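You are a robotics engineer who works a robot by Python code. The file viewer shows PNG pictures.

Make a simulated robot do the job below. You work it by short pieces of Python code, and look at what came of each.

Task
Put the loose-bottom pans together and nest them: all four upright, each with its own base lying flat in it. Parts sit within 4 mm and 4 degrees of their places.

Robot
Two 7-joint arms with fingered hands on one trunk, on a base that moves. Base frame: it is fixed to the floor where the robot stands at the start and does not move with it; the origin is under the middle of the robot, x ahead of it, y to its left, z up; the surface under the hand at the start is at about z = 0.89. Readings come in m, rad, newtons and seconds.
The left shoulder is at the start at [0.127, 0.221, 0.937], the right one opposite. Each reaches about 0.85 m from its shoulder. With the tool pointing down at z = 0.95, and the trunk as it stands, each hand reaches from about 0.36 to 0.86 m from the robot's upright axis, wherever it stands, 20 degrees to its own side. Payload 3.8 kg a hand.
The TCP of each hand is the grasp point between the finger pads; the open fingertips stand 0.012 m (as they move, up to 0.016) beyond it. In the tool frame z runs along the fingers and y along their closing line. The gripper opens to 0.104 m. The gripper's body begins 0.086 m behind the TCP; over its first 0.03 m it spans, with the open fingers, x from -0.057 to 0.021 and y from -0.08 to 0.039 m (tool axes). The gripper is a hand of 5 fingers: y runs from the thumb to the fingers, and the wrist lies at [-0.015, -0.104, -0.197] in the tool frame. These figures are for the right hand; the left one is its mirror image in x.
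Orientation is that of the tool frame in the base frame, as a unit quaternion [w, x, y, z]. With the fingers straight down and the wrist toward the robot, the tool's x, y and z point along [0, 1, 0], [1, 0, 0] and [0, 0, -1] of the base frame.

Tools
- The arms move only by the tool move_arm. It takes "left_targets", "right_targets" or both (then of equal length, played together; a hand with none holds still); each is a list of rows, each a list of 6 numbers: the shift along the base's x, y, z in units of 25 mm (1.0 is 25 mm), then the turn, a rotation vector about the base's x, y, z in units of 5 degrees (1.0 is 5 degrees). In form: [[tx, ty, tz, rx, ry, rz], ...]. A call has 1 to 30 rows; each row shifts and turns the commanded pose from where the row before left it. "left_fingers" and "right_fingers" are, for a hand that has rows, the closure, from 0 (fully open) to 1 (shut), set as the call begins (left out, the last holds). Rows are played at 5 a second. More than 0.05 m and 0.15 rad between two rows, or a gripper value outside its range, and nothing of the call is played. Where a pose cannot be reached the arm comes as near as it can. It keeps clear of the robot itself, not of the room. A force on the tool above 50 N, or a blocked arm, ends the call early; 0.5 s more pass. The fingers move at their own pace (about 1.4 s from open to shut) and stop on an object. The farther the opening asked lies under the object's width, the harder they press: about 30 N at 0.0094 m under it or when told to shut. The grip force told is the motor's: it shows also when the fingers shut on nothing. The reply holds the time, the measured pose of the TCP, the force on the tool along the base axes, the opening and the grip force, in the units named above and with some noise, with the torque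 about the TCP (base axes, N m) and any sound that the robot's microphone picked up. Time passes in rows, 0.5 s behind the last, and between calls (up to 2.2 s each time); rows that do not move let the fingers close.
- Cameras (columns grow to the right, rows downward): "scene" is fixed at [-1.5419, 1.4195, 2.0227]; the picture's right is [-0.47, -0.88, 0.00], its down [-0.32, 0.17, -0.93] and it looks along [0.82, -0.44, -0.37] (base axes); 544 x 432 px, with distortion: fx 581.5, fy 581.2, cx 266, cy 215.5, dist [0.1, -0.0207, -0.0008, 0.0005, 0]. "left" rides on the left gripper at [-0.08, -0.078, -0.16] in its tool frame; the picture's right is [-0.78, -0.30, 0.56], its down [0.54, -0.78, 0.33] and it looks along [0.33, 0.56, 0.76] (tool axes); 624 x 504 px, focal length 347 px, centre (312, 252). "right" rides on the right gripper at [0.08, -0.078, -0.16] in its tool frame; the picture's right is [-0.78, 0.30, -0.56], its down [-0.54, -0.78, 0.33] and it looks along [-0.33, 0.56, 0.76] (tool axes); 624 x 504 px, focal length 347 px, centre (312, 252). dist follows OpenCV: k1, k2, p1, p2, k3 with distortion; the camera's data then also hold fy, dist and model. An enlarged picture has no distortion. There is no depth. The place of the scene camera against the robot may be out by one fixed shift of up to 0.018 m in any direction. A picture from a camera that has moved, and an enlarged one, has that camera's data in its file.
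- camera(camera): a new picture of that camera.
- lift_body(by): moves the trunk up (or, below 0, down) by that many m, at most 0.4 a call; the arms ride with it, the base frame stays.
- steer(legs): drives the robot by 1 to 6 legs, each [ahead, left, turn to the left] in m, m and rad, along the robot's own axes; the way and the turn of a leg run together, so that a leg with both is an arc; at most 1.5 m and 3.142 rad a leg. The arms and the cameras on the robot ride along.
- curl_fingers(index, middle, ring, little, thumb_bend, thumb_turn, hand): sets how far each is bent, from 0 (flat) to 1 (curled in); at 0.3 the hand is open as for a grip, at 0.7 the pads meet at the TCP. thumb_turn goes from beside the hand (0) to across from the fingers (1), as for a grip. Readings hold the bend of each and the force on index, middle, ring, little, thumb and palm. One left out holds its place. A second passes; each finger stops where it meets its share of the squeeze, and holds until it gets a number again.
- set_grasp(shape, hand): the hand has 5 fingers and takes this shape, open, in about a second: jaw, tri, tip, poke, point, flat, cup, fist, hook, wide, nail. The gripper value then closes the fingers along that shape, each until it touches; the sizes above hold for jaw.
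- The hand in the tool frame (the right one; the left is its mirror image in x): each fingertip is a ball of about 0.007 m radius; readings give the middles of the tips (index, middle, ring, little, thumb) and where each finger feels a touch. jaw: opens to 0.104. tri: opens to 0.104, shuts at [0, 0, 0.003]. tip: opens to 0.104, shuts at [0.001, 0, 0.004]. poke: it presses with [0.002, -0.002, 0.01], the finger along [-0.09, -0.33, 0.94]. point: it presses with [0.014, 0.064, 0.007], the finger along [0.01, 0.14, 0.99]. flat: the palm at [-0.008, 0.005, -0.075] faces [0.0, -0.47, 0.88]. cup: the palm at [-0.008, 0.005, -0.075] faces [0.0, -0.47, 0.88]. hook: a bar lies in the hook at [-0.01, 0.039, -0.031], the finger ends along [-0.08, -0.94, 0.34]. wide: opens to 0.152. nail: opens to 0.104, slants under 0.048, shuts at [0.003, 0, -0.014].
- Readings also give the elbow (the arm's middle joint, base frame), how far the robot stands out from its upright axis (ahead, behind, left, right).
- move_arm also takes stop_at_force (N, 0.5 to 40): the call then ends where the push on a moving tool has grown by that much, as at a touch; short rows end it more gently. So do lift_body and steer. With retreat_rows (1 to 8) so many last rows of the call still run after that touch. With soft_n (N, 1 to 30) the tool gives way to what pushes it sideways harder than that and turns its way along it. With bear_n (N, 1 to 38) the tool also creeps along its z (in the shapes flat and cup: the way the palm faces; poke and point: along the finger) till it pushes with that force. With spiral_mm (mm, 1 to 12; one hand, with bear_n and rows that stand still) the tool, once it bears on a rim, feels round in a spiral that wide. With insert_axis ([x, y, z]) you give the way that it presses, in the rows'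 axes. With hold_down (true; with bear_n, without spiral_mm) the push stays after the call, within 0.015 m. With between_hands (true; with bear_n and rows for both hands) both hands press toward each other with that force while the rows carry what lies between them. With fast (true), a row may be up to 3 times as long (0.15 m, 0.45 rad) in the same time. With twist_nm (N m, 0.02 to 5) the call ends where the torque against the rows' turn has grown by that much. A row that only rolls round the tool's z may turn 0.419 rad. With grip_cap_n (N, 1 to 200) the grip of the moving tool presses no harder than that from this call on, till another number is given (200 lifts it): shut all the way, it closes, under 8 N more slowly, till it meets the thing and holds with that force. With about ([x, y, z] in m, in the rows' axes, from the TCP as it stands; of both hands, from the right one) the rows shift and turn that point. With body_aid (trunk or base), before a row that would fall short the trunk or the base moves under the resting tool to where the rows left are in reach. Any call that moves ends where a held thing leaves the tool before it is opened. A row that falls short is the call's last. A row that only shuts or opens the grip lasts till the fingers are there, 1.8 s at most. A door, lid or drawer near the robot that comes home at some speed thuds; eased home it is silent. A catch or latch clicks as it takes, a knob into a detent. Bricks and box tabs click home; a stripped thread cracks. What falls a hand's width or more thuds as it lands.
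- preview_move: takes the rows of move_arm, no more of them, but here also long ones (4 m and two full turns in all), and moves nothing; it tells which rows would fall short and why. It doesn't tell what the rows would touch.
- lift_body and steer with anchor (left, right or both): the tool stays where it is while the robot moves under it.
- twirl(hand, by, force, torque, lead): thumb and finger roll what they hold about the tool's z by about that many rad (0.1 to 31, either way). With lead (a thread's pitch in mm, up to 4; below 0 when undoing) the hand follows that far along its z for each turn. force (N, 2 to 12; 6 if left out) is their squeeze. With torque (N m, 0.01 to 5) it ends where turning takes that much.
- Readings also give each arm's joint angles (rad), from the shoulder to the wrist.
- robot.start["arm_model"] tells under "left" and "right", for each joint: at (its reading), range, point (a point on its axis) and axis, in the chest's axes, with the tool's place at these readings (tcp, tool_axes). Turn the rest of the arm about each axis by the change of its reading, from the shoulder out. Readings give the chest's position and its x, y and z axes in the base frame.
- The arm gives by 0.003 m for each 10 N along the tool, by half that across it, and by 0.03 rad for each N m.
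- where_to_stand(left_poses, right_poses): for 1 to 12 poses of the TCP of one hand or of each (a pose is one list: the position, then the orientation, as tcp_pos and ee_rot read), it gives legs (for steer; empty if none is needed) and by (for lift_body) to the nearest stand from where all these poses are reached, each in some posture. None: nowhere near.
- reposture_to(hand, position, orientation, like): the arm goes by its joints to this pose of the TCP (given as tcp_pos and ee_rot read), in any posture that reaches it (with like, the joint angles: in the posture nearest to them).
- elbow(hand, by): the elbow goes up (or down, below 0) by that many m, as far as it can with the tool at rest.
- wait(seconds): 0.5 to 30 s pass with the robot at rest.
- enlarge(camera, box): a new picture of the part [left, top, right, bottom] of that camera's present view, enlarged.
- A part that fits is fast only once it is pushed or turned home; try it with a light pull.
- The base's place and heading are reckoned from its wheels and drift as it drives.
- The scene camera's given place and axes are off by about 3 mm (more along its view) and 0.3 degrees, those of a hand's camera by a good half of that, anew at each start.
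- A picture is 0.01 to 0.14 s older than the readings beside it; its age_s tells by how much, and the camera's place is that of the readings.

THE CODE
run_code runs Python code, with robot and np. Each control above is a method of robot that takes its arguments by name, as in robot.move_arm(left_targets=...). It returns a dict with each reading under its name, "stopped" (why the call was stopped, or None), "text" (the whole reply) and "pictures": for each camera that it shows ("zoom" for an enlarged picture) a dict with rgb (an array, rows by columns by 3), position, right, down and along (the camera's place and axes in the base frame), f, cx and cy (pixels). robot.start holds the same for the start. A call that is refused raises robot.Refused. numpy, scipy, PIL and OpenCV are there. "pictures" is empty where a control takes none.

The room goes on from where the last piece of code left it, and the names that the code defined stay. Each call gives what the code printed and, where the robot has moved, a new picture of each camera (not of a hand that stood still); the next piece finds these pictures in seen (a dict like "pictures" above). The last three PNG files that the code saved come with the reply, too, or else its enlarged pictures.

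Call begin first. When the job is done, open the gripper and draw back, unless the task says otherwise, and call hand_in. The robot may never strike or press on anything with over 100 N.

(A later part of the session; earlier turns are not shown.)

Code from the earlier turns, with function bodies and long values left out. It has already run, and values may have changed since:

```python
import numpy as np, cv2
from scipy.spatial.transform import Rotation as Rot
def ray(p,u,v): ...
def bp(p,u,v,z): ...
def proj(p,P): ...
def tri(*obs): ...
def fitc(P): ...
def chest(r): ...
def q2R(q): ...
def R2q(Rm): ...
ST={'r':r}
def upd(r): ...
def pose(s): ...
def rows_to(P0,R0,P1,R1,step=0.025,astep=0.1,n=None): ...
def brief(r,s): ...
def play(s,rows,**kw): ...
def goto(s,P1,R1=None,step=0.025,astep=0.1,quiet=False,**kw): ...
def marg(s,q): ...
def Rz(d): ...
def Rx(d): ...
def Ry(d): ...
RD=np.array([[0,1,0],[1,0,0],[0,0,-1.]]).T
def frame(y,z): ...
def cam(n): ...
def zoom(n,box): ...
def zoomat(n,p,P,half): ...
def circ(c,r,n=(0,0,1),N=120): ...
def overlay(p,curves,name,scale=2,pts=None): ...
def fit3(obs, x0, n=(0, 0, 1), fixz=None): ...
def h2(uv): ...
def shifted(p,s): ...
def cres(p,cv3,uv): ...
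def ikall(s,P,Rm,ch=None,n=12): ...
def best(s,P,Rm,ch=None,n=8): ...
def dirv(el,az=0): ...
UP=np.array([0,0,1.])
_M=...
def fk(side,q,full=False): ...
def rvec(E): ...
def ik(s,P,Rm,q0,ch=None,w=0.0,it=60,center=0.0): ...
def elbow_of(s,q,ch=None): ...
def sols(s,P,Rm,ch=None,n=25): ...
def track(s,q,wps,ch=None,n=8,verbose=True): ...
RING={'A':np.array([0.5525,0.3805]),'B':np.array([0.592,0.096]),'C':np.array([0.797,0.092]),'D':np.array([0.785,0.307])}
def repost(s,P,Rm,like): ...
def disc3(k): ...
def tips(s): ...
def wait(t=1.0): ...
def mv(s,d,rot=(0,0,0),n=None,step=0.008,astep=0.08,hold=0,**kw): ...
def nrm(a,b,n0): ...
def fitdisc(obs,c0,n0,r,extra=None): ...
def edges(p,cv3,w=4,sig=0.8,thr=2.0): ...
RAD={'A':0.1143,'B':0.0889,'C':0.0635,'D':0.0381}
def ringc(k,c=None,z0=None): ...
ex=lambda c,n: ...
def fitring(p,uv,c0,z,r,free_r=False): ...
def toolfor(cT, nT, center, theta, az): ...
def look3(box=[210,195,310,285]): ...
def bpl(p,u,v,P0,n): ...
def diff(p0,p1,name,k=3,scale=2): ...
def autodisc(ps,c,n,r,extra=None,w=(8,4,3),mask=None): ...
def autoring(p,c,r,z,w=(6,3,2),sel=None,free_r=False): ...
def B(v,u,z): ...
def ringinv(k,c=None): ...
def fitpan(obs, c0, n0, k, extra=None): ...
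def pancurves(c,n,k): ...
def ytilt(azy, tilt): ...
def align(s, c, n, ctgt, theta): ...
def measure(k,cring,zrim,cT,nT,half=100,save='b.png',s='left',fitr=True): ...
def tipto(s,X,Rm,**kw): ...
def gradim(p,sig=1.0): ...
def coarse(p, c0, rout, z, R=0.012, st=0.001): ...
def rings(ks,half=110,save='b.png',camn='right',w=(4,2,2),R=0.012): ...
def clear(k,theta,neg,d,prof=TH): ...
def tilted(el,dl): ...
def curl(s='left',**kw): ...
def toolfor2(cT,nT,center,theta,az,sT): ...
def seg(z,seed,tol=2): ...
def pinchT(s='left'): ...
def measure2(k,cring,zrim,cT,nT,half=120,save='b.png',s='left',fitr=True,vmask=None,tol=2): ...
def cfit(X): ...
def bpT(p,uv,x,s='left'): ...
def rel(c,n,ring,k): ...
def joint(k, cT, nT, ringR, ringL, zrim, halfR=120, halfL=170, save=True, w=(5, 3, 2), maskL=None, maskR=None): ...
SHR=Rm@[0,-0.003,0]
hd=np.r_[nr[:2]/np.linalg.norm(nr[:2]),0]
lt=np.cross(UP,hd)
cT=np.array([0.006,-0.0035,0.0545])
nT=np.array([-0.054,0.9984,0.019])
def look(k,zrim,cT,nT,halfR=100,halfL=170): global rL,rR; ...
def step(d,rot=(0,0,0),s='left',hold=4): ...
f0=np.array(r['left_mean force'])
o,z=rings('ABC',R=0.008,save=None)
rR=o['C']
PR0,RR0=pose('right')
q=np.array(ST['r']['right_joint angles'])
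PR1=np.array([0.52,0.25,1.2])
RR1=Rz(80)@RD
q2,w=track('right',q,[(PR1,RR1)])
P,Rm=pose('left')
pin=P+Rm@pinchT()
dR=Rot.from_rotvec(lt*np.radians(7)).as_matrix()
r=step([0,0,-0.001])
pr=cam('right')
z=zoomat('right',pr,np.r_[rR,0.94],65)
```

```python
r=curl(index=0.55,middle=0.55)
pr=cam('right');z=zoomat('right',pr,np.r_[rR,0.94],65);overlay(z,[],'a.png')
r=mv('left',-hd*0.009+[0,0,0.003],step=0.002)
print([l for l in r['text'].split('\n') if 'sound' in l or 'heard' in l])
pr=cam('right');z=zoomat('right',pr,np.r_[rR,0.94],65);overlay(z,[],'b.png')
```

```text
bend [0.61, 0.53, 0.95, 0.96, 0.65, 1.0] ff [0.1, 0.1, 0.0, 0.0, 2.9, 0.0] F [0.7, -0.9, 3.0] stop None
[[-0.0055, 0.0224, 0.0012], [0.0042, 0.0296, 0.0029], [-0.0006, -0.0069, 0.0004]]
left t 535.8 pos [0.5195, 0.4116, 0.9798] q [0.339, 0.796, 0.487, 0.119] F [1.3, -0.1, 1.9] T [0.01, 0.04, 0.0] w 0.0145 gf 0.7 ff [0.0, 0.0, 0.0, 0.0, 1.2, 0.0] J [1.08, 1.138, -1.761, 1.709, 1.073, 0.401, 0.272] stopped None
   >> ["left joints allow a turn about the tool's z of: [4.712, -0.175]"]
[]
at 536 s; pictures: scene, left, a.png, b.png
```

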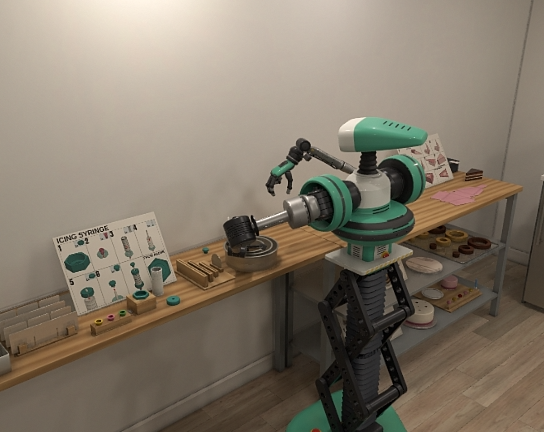

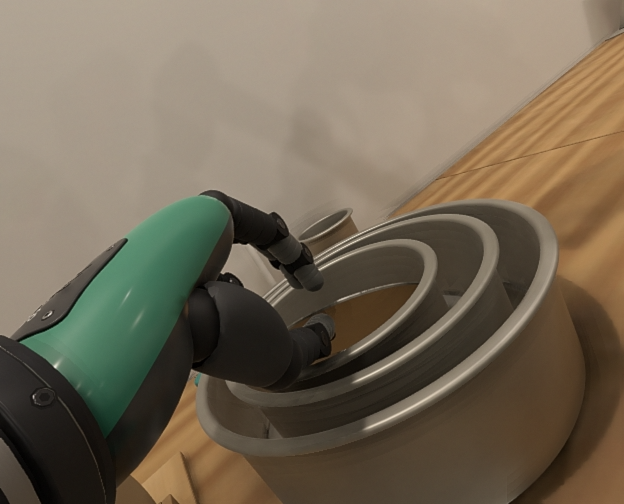

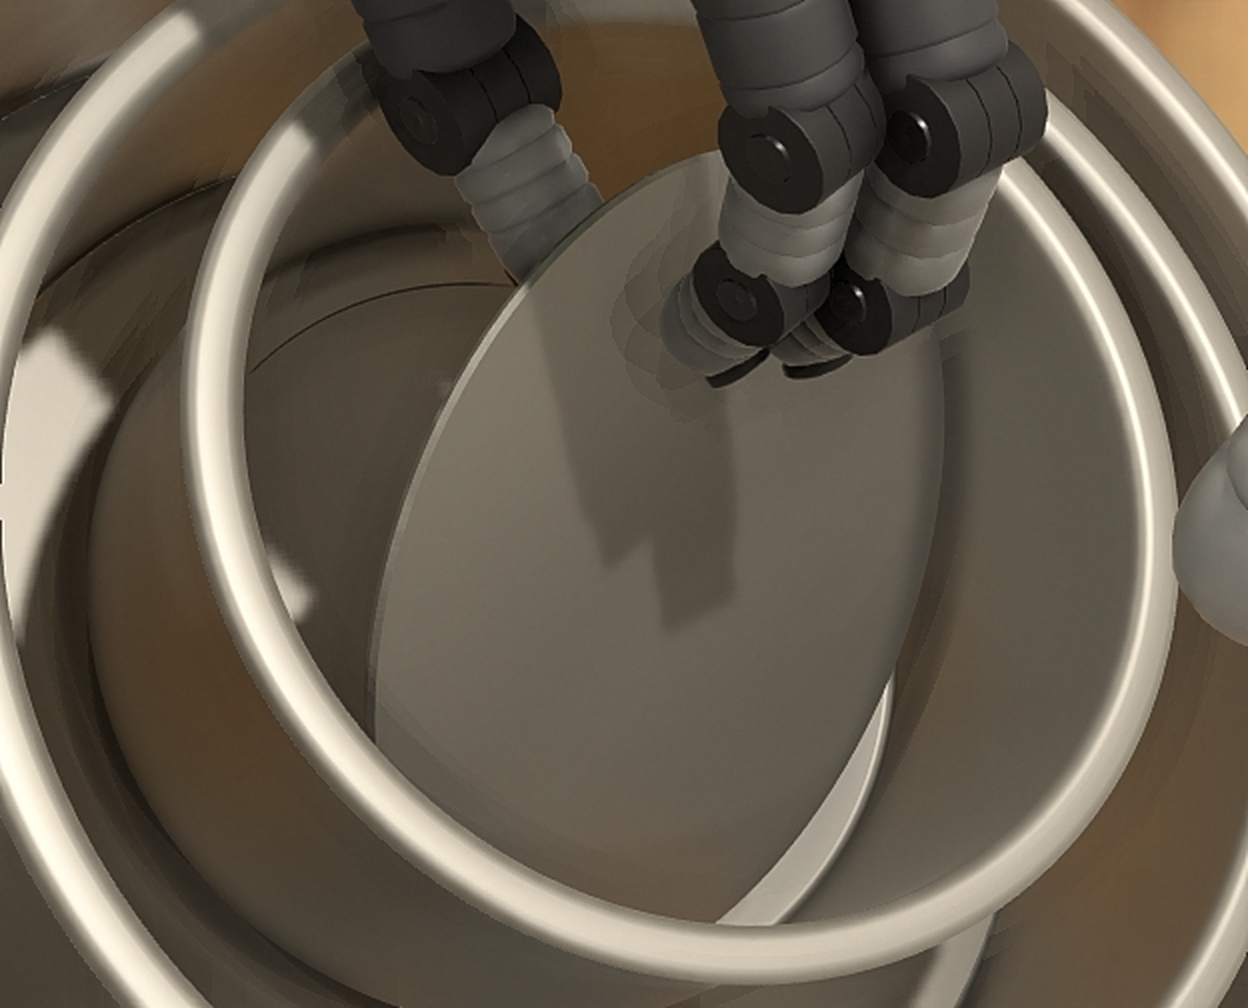

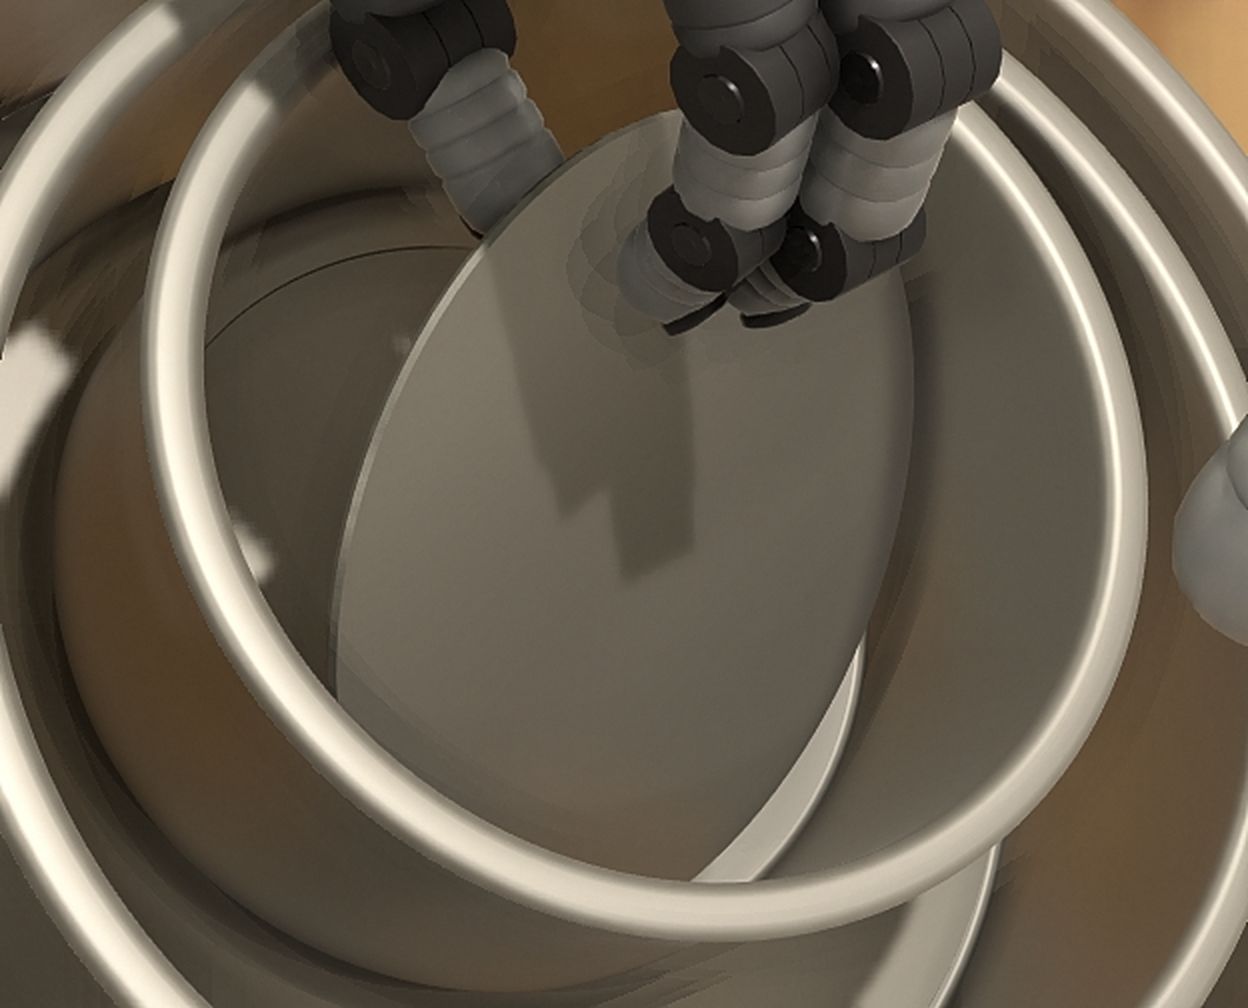

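```python
P,Rm=pose('left');pin=tips('left')[4]
dR=Rot.from_rotvec(lt*np.radians(16)).as_matrix()
q=np.array(ST['r']['left_joint angles'])
track('left',q,[(pin+dR@(P-pin),dR@Rm)])
r=goto('left',pin+dR@(P-pin)+[0,0,-0.001]-hd*0.001,dR@Rm,step=0.002,astep=0.025)
r=step([0,0,0])
pr=cam('right');z=zoomat('right',pr,np.r_[rR,0.95],75);overlay(z,[],'a.png')
```

```text
[ 1.34  1.12 -1.92  1.77  0.84  0.05  0.65] marg 0.65 err 0.0 jump 0.08 elb [0.1231 0.6432 1.2784]
left t 538.7 pos [0.5202, 0.4122, 0.9795] q [0.225, 0.826, 0.515, 0.047] F [-0.5, 0.3, 0.1] T [-0.01, -0.02, 0.02] w 0.0162 gf 0.1 ff [0.1, 0.0, 0.0, 0.0, 0.3, 0.1] J [1.417, 1.11, -2.011, 1.77, 0.958, 0.08, 0.553] stopped None
   >> ["left joints allow a turn about the tool's z of: [5.236, 0.0]"]
   err mm [0.4048 0.7513 2.53  ] deg [-0.1528  0.2556 -0.3306]
[0.5202, 0.4122, 0.9793] meanF [0.16, 0.02, -0.03] ff [0.0, 0.0, 0.1, 0.0, 0.3, 0.0] None
at 540 s; pictures: scene, left, a.png
```

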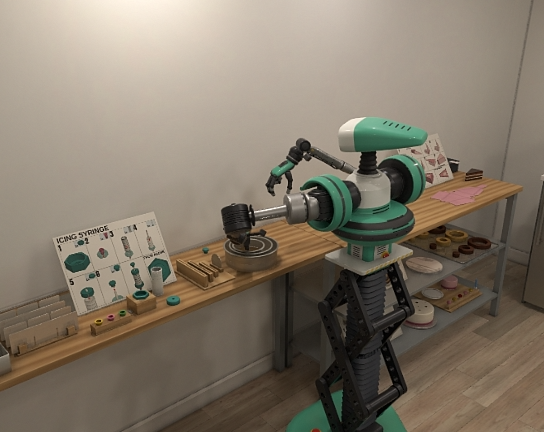

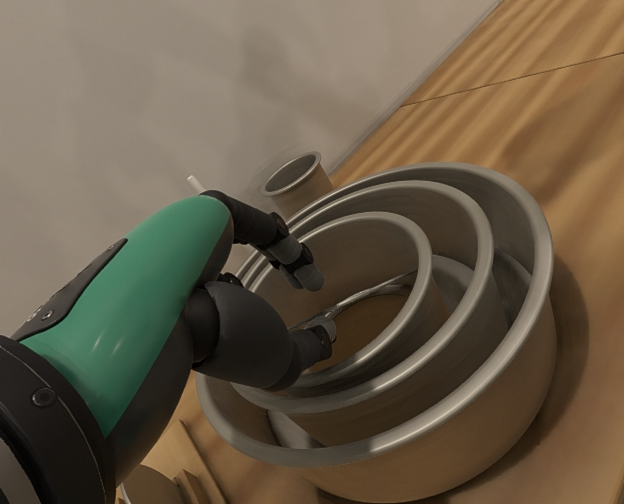

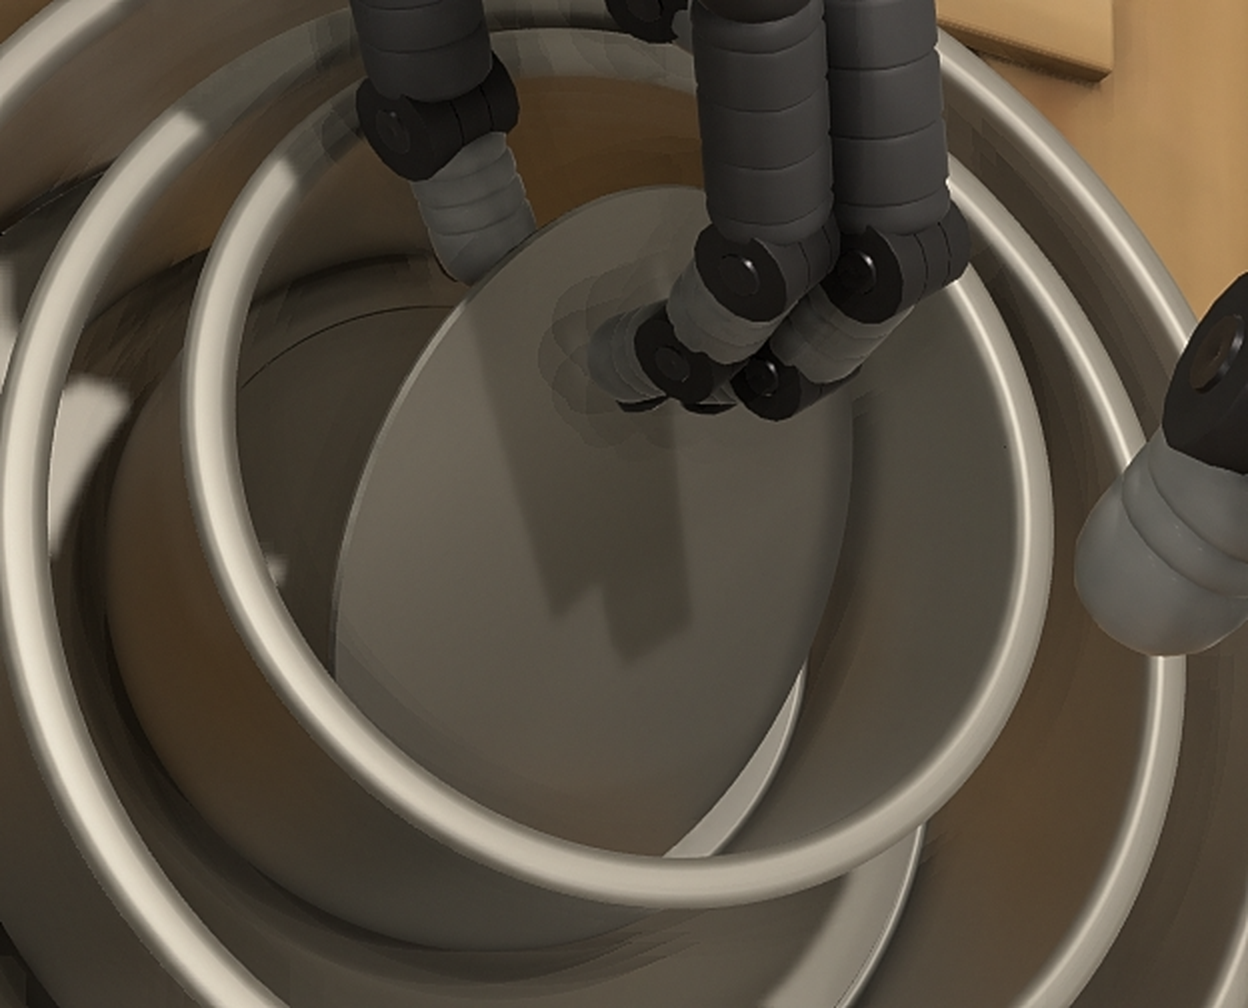

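```python
for i in range(5):
    r=step(-hd*0.003+[0,0,0.001],hold=2)
    ex=[l for l in r['text'].split('\n') if 'sound' in l.lower() or 'hear' in l.lower() or 'thud' in l.lower()]
    if ex:print(ex)
    if r['left_finger forces'][4]<0.15 or r['left_finger forces'][4]>0.9:break
pr=cam('right');z=zoomat('right',pr,np.r_[rR,0.95],75);overlay(z,[],'a.png')
```

```text
[0.5171, 0.4139, 0.9789] meanF [-0.22, 0.0, -0.35] ff [0.0, 0.0, 0.0, 0.1, 0.2, 0.0] None
[0.5132, 0.4153, 0.9802] meanF [-0.42, -0.03, -0.31] ff [0.0, 0.0, 0.0, 0.0, 0.3, 0.0] None
[0.51, 0.4175, 0.9809] meanF [0.09, 0.05, 0.02] ff [0.1, 0.1, 0.0, 0.1, 0.0, 0.1] None
at 542 s; pictures: scene, left, a.png
```

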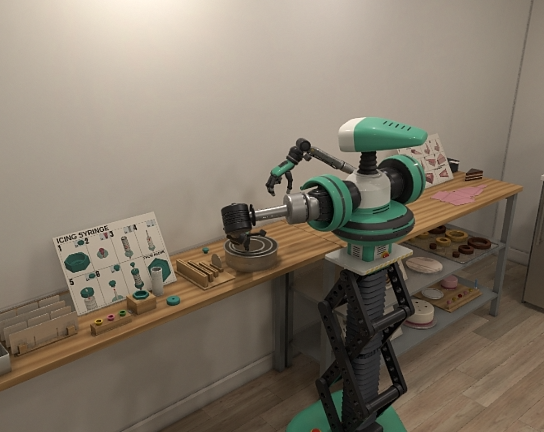

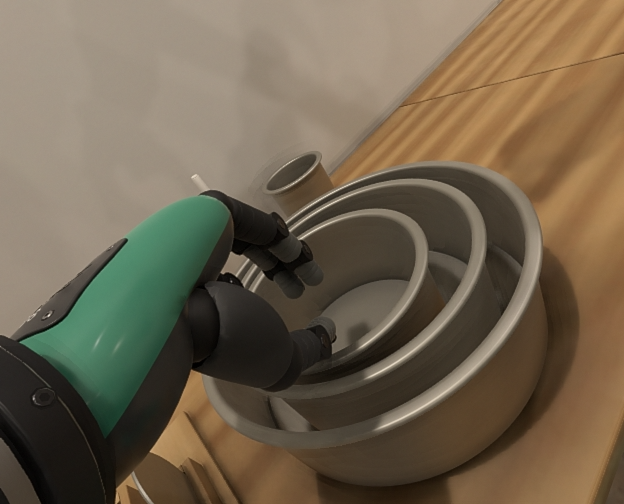

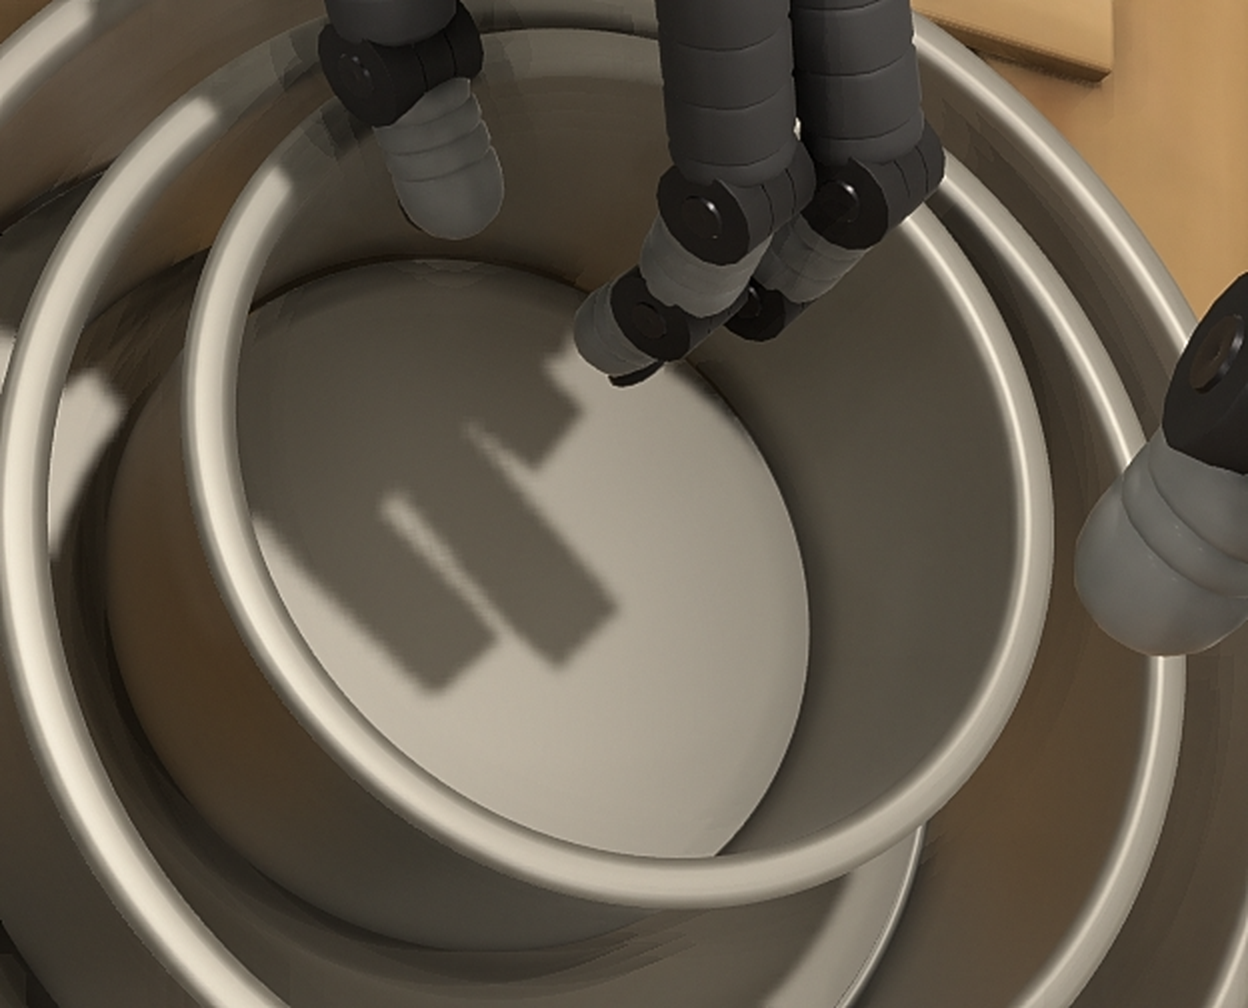

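```python
r=mv('left',hd*0.004+[0,0,0.02],step=0.005)
r=mv('left',[0,0,0.07],step=0.015)
r=goto('right',np.array([0.53,0.16,1.2]),Rz(76)@RD,step=0.015)
r=upd(robot.set_grasp(shape='point',hand='left'))
o,z=rings('ABC',R=0.012,save='a.png');RING.update(o)
oL,z=rings('ABC',R=0.012,camn='left',half=175,save='b.png')
```

```text
left t 543.9 pos [0.515, 0.4147, 1.0005] q [0.225, 0.826, 0.515, 0.047] F [-0.3, -0.2, 0.9] T [-0.03, 0.03, 0.02] w 0.0205 gf 0.1 ff [0.0, 0.1, 0.0, 0.1, 0.0, 0.0] J [1.55, 1.143, -2.108, 1.829, 0.937, 0.066, 0.614] stopped None
   >> ["left joints allow a turn about the tool's z of: [5.236, 0.0]"]
left t 545.4 pos [0.5131, 0.4149, 1.0709] q [0.224, 0.826, 0.515, 0.048] F [0.8, -0.3, -0.5] T [-0.02, 0.02, 0.04] w 0.0205 gf 0.0 ff [0.0, 0.1, 0.0, 0.0, 0.0, 0.1] J [2.049, 1.124, -2.494, 1.95, 0.92, 0.063, 0.812] stopped None
   >> ["left joints allow a turn about the tool's z of: [0.0, 0.0]"]
right t 547.1 pos [0.5292, 0.1598, 1.2016] q [0.002, 0.12, 0.993, 0.001] F [0.7, -0.4, -0.2] T [0.01, -0.01, 0.02] w 0.052 gf 0.0 ff [0.1, 0.0, 0.0, 0.0, 0.0, 0.0] J [1.112, 0.705, -0.771, 1.843, -1.702, 1.47, 2.964] stopped None
   >> ["right joints allow a turn about the tool's z of: [0.0, -5.934]"]
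   err mm [-0.8 -0.2  1.6] deg [ 0.0858 -0.2414  0.2189]
right A [0.555 0.378] res 0.13 93 off mm [0. 0.]
right B [0.5528 0.38  ] res 0.14 106 off mm [-2.2  2. ]
right C [0.5466 0.3937] res 0.13 100 off mm [-8.4 15.7]
left A [0.5629 0.3798] res 0.17 75 off mm [0. 0.]
left B [0.5598 0.3826] res 0.2 110 off mm [-3.2  2.8]
left C [0.5532 0.397 ] res 0.22 111 off mm [-9.7 17.2]
at 549 s; pictures: scene, right, left, a.png, b.png
```

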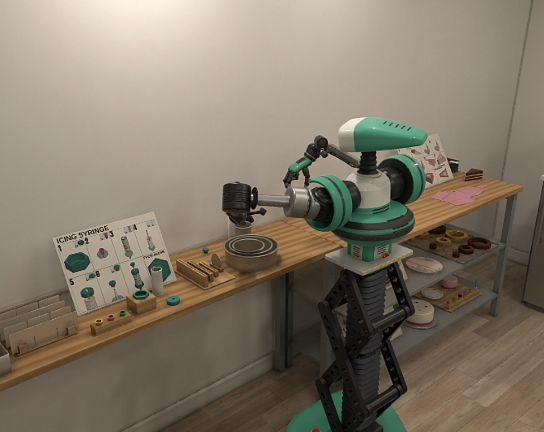

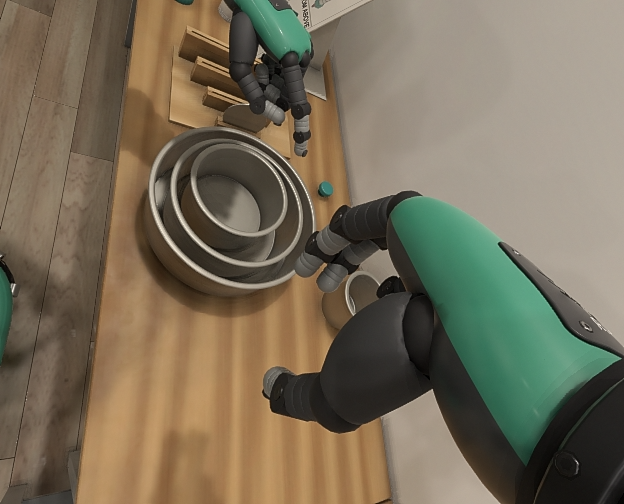

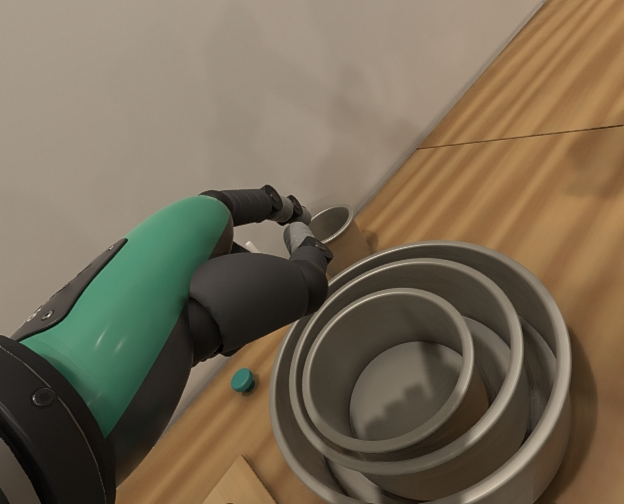

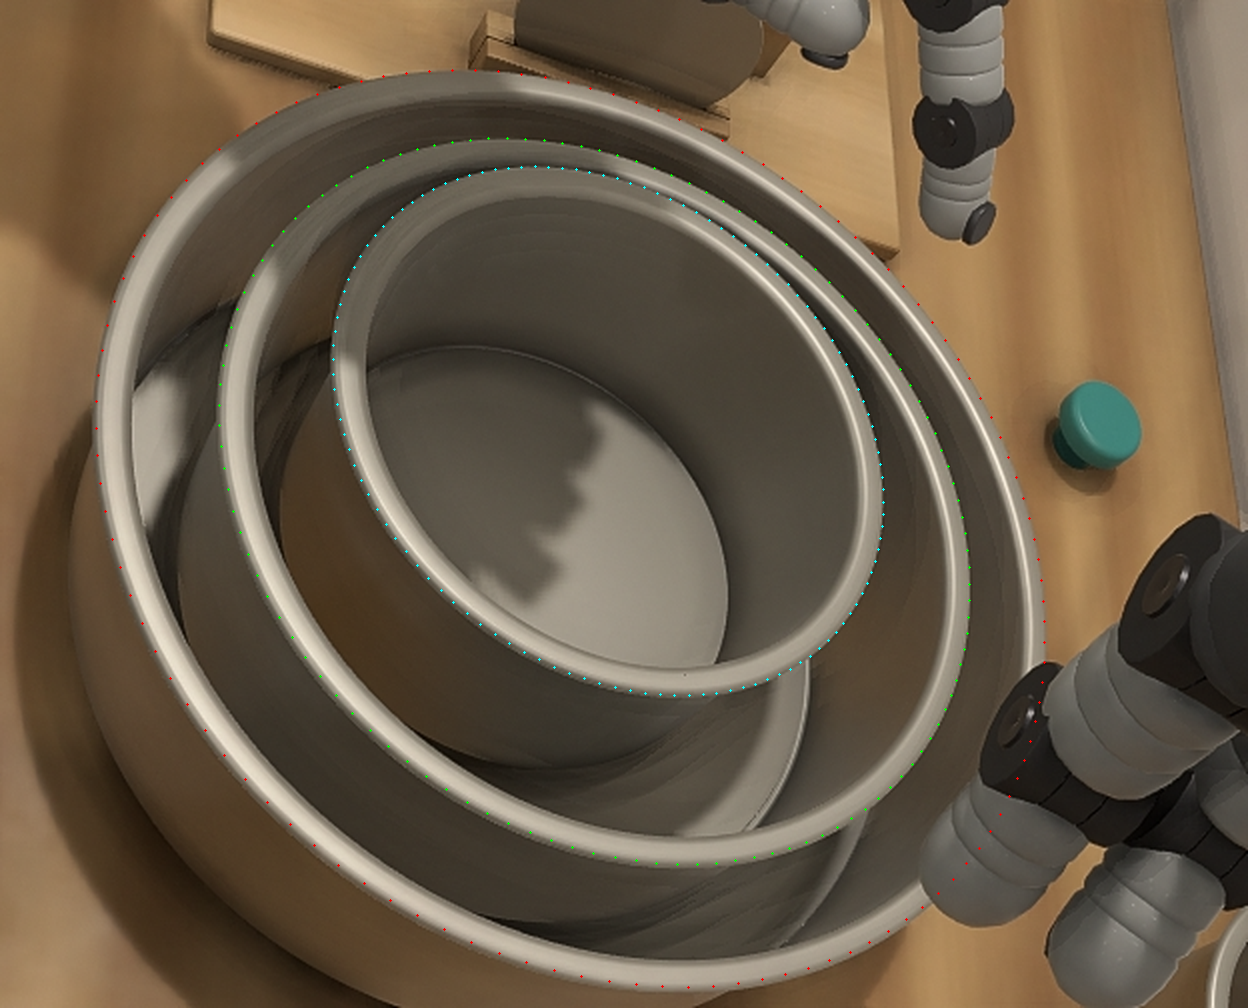

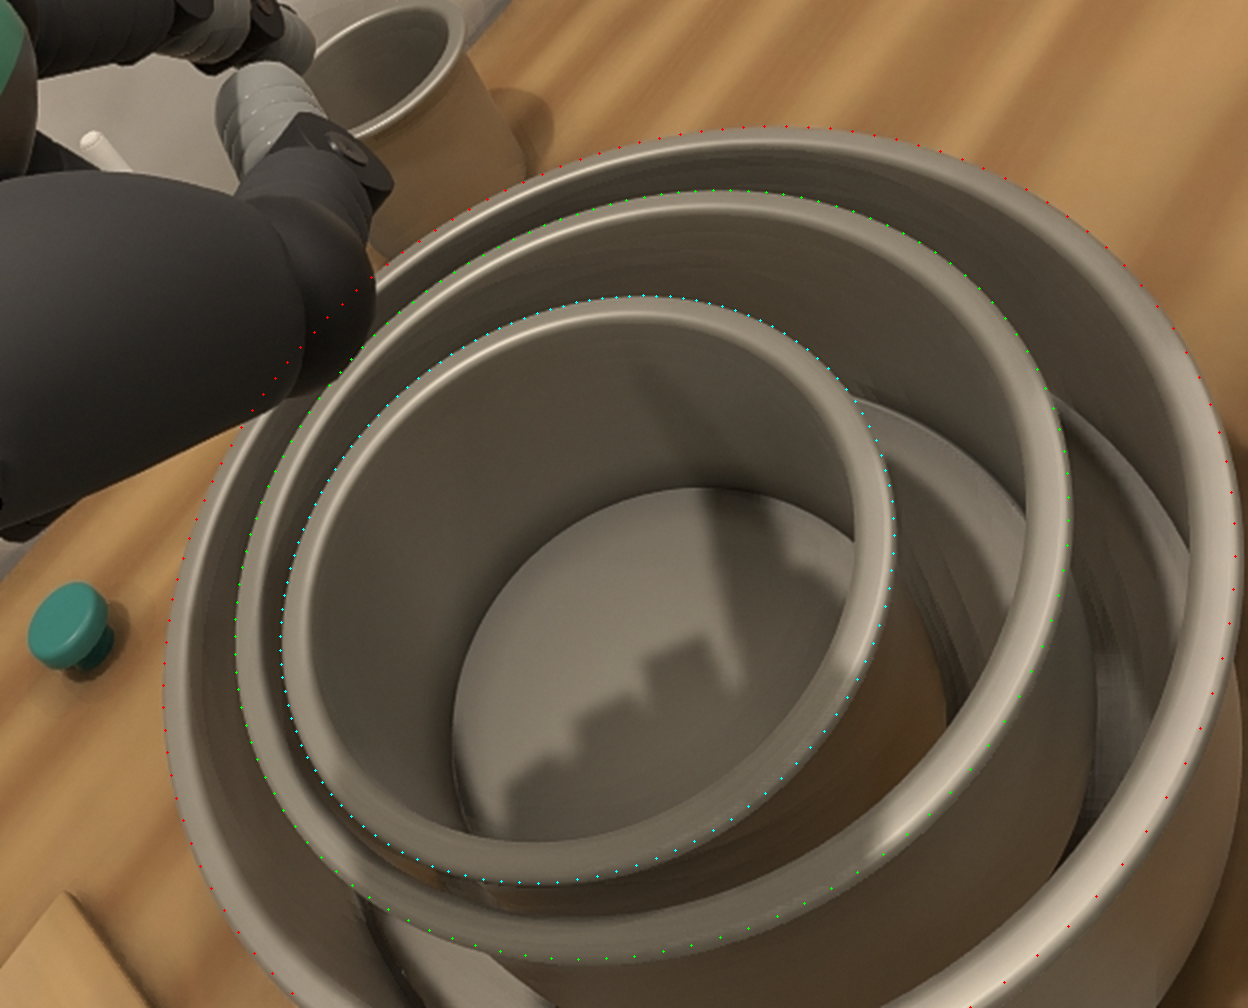

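```python
Rpt=ytilt(-30,-4)
t=np.array(ST['r']['left_fingertips']);print(t)
q=np.array(ST['r']['left_joint angles'])
cB=oL['B']-[0.002,0.001];hB=dirv(0,-42)
X=np.r_[cB,0.9605]+hB*(RAD['B']-0.007-0.008)
q2,w=track('left',q,[(X+UP*0.07-Rpt@t[0],Rpt),(X-Rpt@t[0],Rpt)])
pr=cam('right');pl=cam('left')
z=zoomat('left',pl,np.r_[RING['D'],0.94],70);overlay(z,[circ(np.r_[RING['D']+[0.006,0.002],0.9635],RAD['D']+0.008)],'a.png')
```

```text
[[-0.0135  0.0635 -0.0017]
 [ 0.0097 -0.0083 -0.0533]
 [ 0.0252 -0.0096 -0.0602]
 [ 0.0383 -0.0098 -0.0632]
 [-0.0183  0.0333 -0.027 ]]
    [ 2.06  0.49 -2.54  1.57 -0.9   0.35  2.97] marg 0.03 err 0.0052 jump 1.08 elb [0.2471 0.5398 1.4241]
    [ 1.88  0.45 -2.54  1.48 -0.95  0.25  2.97] marg 0.03 err 0.0054 jump 0.02 elb [0.2669 0.5329 1.3811]
at 549 s; pictures: a.png
```

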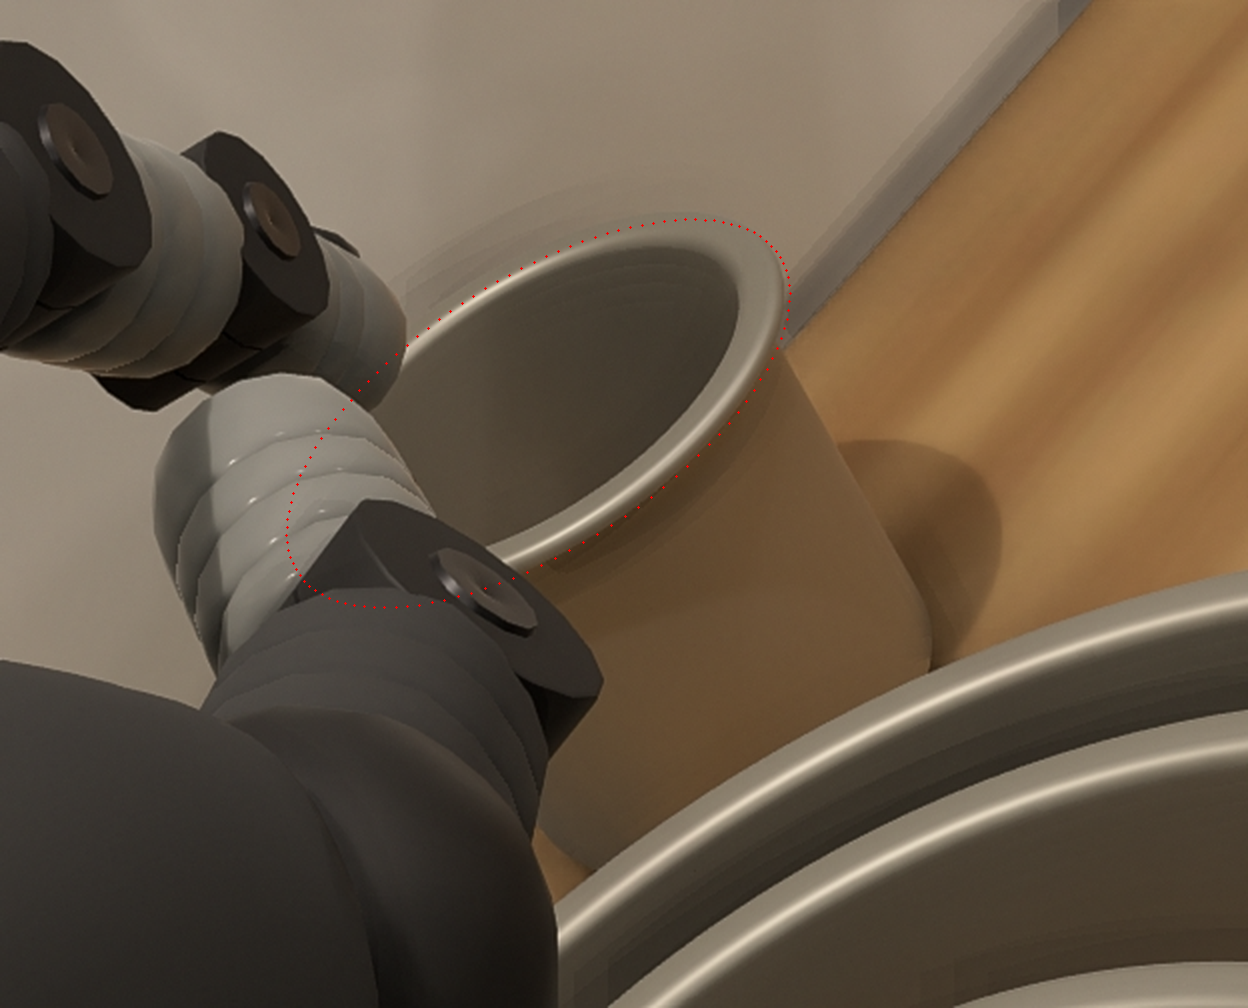

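```python
Pn=X-Rpt@t[0]
for q_ in sols('left',Pn,Rpt,n=14):print(np.round(q_,2),round(marg('left',q_),2),elbow_of('left',q_,chest(ST['r'])))
print(_M['left']['rg'])
q0=np.array([1.0,1.27,-1.0,1.75,-0.97,0.75,2.25])
q1,e,a=ik('left',Pn+UP*0.15,Rpt,q0,center=0.1);print(q1,e,a)
print(pose('left'),ST['r']['left_joint angles'])
```

```text
[ 1.16  0.74 -1.44  1.5   1.24 -0.82  0.06] 1.01 [0.2076 0.5834 1.232 ]
[ 0.79  0.61 -0.89  1.5   0.98 -1.08 -0.09] 0.93 [0.1865 0.552  1.1571]
[ 0.56  0.36 -0.47  1.5  -2.42  1.3   2.85] 0.16 [0.1762 0.4911 1.1016]
[ 1.66  0.65 -2.14  1.51 -1.57  0.48 -2.97] 0.03 [0.2414 0.5725 1.3276]
[[-1.1519  2.9671]
 [-0.4014  2.5656]
 [-2.5656  2.5656]
 [ 0.0349  2.5133]
 [-2.8623  2.8623]
 [-2.0071  2.0071]
 [-3.002   3.002 ]]
[ 0.7879  0.3626 -0.4187  1.6342 -2.3417  1.6222  2.9698] 1.265783412050955e-07 3.558581076158567e-07
(array([0.5135, 0.415 , 1.0704]), array([[ 0.4649,  0.8293,  0.31  ],
       [ 0.8723, -0.3692, -0.3206],
       [-0.1514,  0.4195, -0.895 ]])) [2.047, 1.124, -2.492, 1.948, 0.922, 0.063, 0.81]
at 549 s; pictures: none, as the robot has not moved
```

```python
r=goto('right',np.array([0.535,0.12,1.2]),Rz(76)@RD,step=0.015)
r=mv('left',[0,0,0.04],step=0.015)
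r=repost('left',Pn+UP*0.14,Rpt,[1.0,0.75,-1.1,1.65,1.2,-1.1,0.0])
r=tipto('left',X+UP*0.035,Rpt,step=0.02)
print(tips('left')[0],X)
pr=cam('right');z=zoomat('right',pr,np.r_[RING['A'],0.97],110);overlay(z,[np.array([X+SHR,tips('left')[0]+SHR])],'a.png')
oL,z=rings('ABC',R=0.010,camn='left',half=190,save='b.png')
```

```text
right t 549.9 pos [0.5354, 0.1181, 1.1983] q [0.0, 0.122, 0.992, 0.0] F [0.5, -0.3, -1.2] T [0.03, -0.01, 0.01] w 0.052 gf 0.1 ff [0.0, 0.0, 0.0, 0.0, 0.1, 0.0] J [1.065, 0.81, -0.716, 1.861, -1.637, 1.471, 2.892] stopped None
   >> ["right joints allow a turn about the tool's z of: [0.0, -5.934]"]
   err mm [ 0.4 -1.9 -1.7] deg [ 0.      0.     -0.0225]
left t 551.2 pos [0.5156, 0.4144, 1.1111] q [0.226, 0.825, 0.515, 0.049] F [-0.5, -0.9, -0.5] T [-0.01, 0.03, -0.03] w 0.0 gf 0.0 ff [0.1, 0.0, 0.1, 0.0, 0.0, 0.0] J [2.231, 1.127, -2.58, 1.993, 0.014, 0.058, 1.789] stopped None
   >> ["left joints allow a turn about the tool's z of: [6.109, 0.0]"]
ik [ 1.16  0.74 -1.06  1.63  1.24 -1.22  0.06] 0.0 0.0
left t 554.0 pos [0.5662, 0.3761, 1.1034] q [-0.03, 0.865, 0.501, -0.016] F [0.1, -0.2, -0.4] T [0.01, 0.01, 0.01] w 0.0 gf 0.0 ff [0.0, 0.0, 0.1, 0.0, 0.1, 0.0] J [1.148, 0.735, -1.047, 1.635, 1.225, -1.223, 0.058] stopped None
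left t 555.7 pos [0.5644, 0.376, 0.9995] q [-0.03, 0.866, 0.498, -0.016] F [0.7, -0.9, -0.2] T [-0.03, 0.02, 0.0] w 0.0 gf 0.0 ff [0.1, 0.1, 0.0, 0.1, 0.0, 0.0] J [0.984, 0.712, -1.101, 1.56, 1.129, -1.033, 0.0] stopped None
   >> ["left joints allow a turn about the tool's z of: [1.396, -2.793]"]
   err mm [-0.5672 -0.1006  0.0762] deg [ 0.0557 -0.1518 -0.2016]
[0.612  0.3319 0.9957] [0.6127 0.3322 0.9605]
left A [0.5593 0.3792] res 0.14 27 off mm [0. 0.]
left B [0.5568 0.3823] res 0.1 57 off mm [-2.4  3.1]
left C [0.5495 0.3959] res 0.19 36 off mm [-9.8 16.7]
at 556 s; pictures: scene, right, left, a.png, b.png
```

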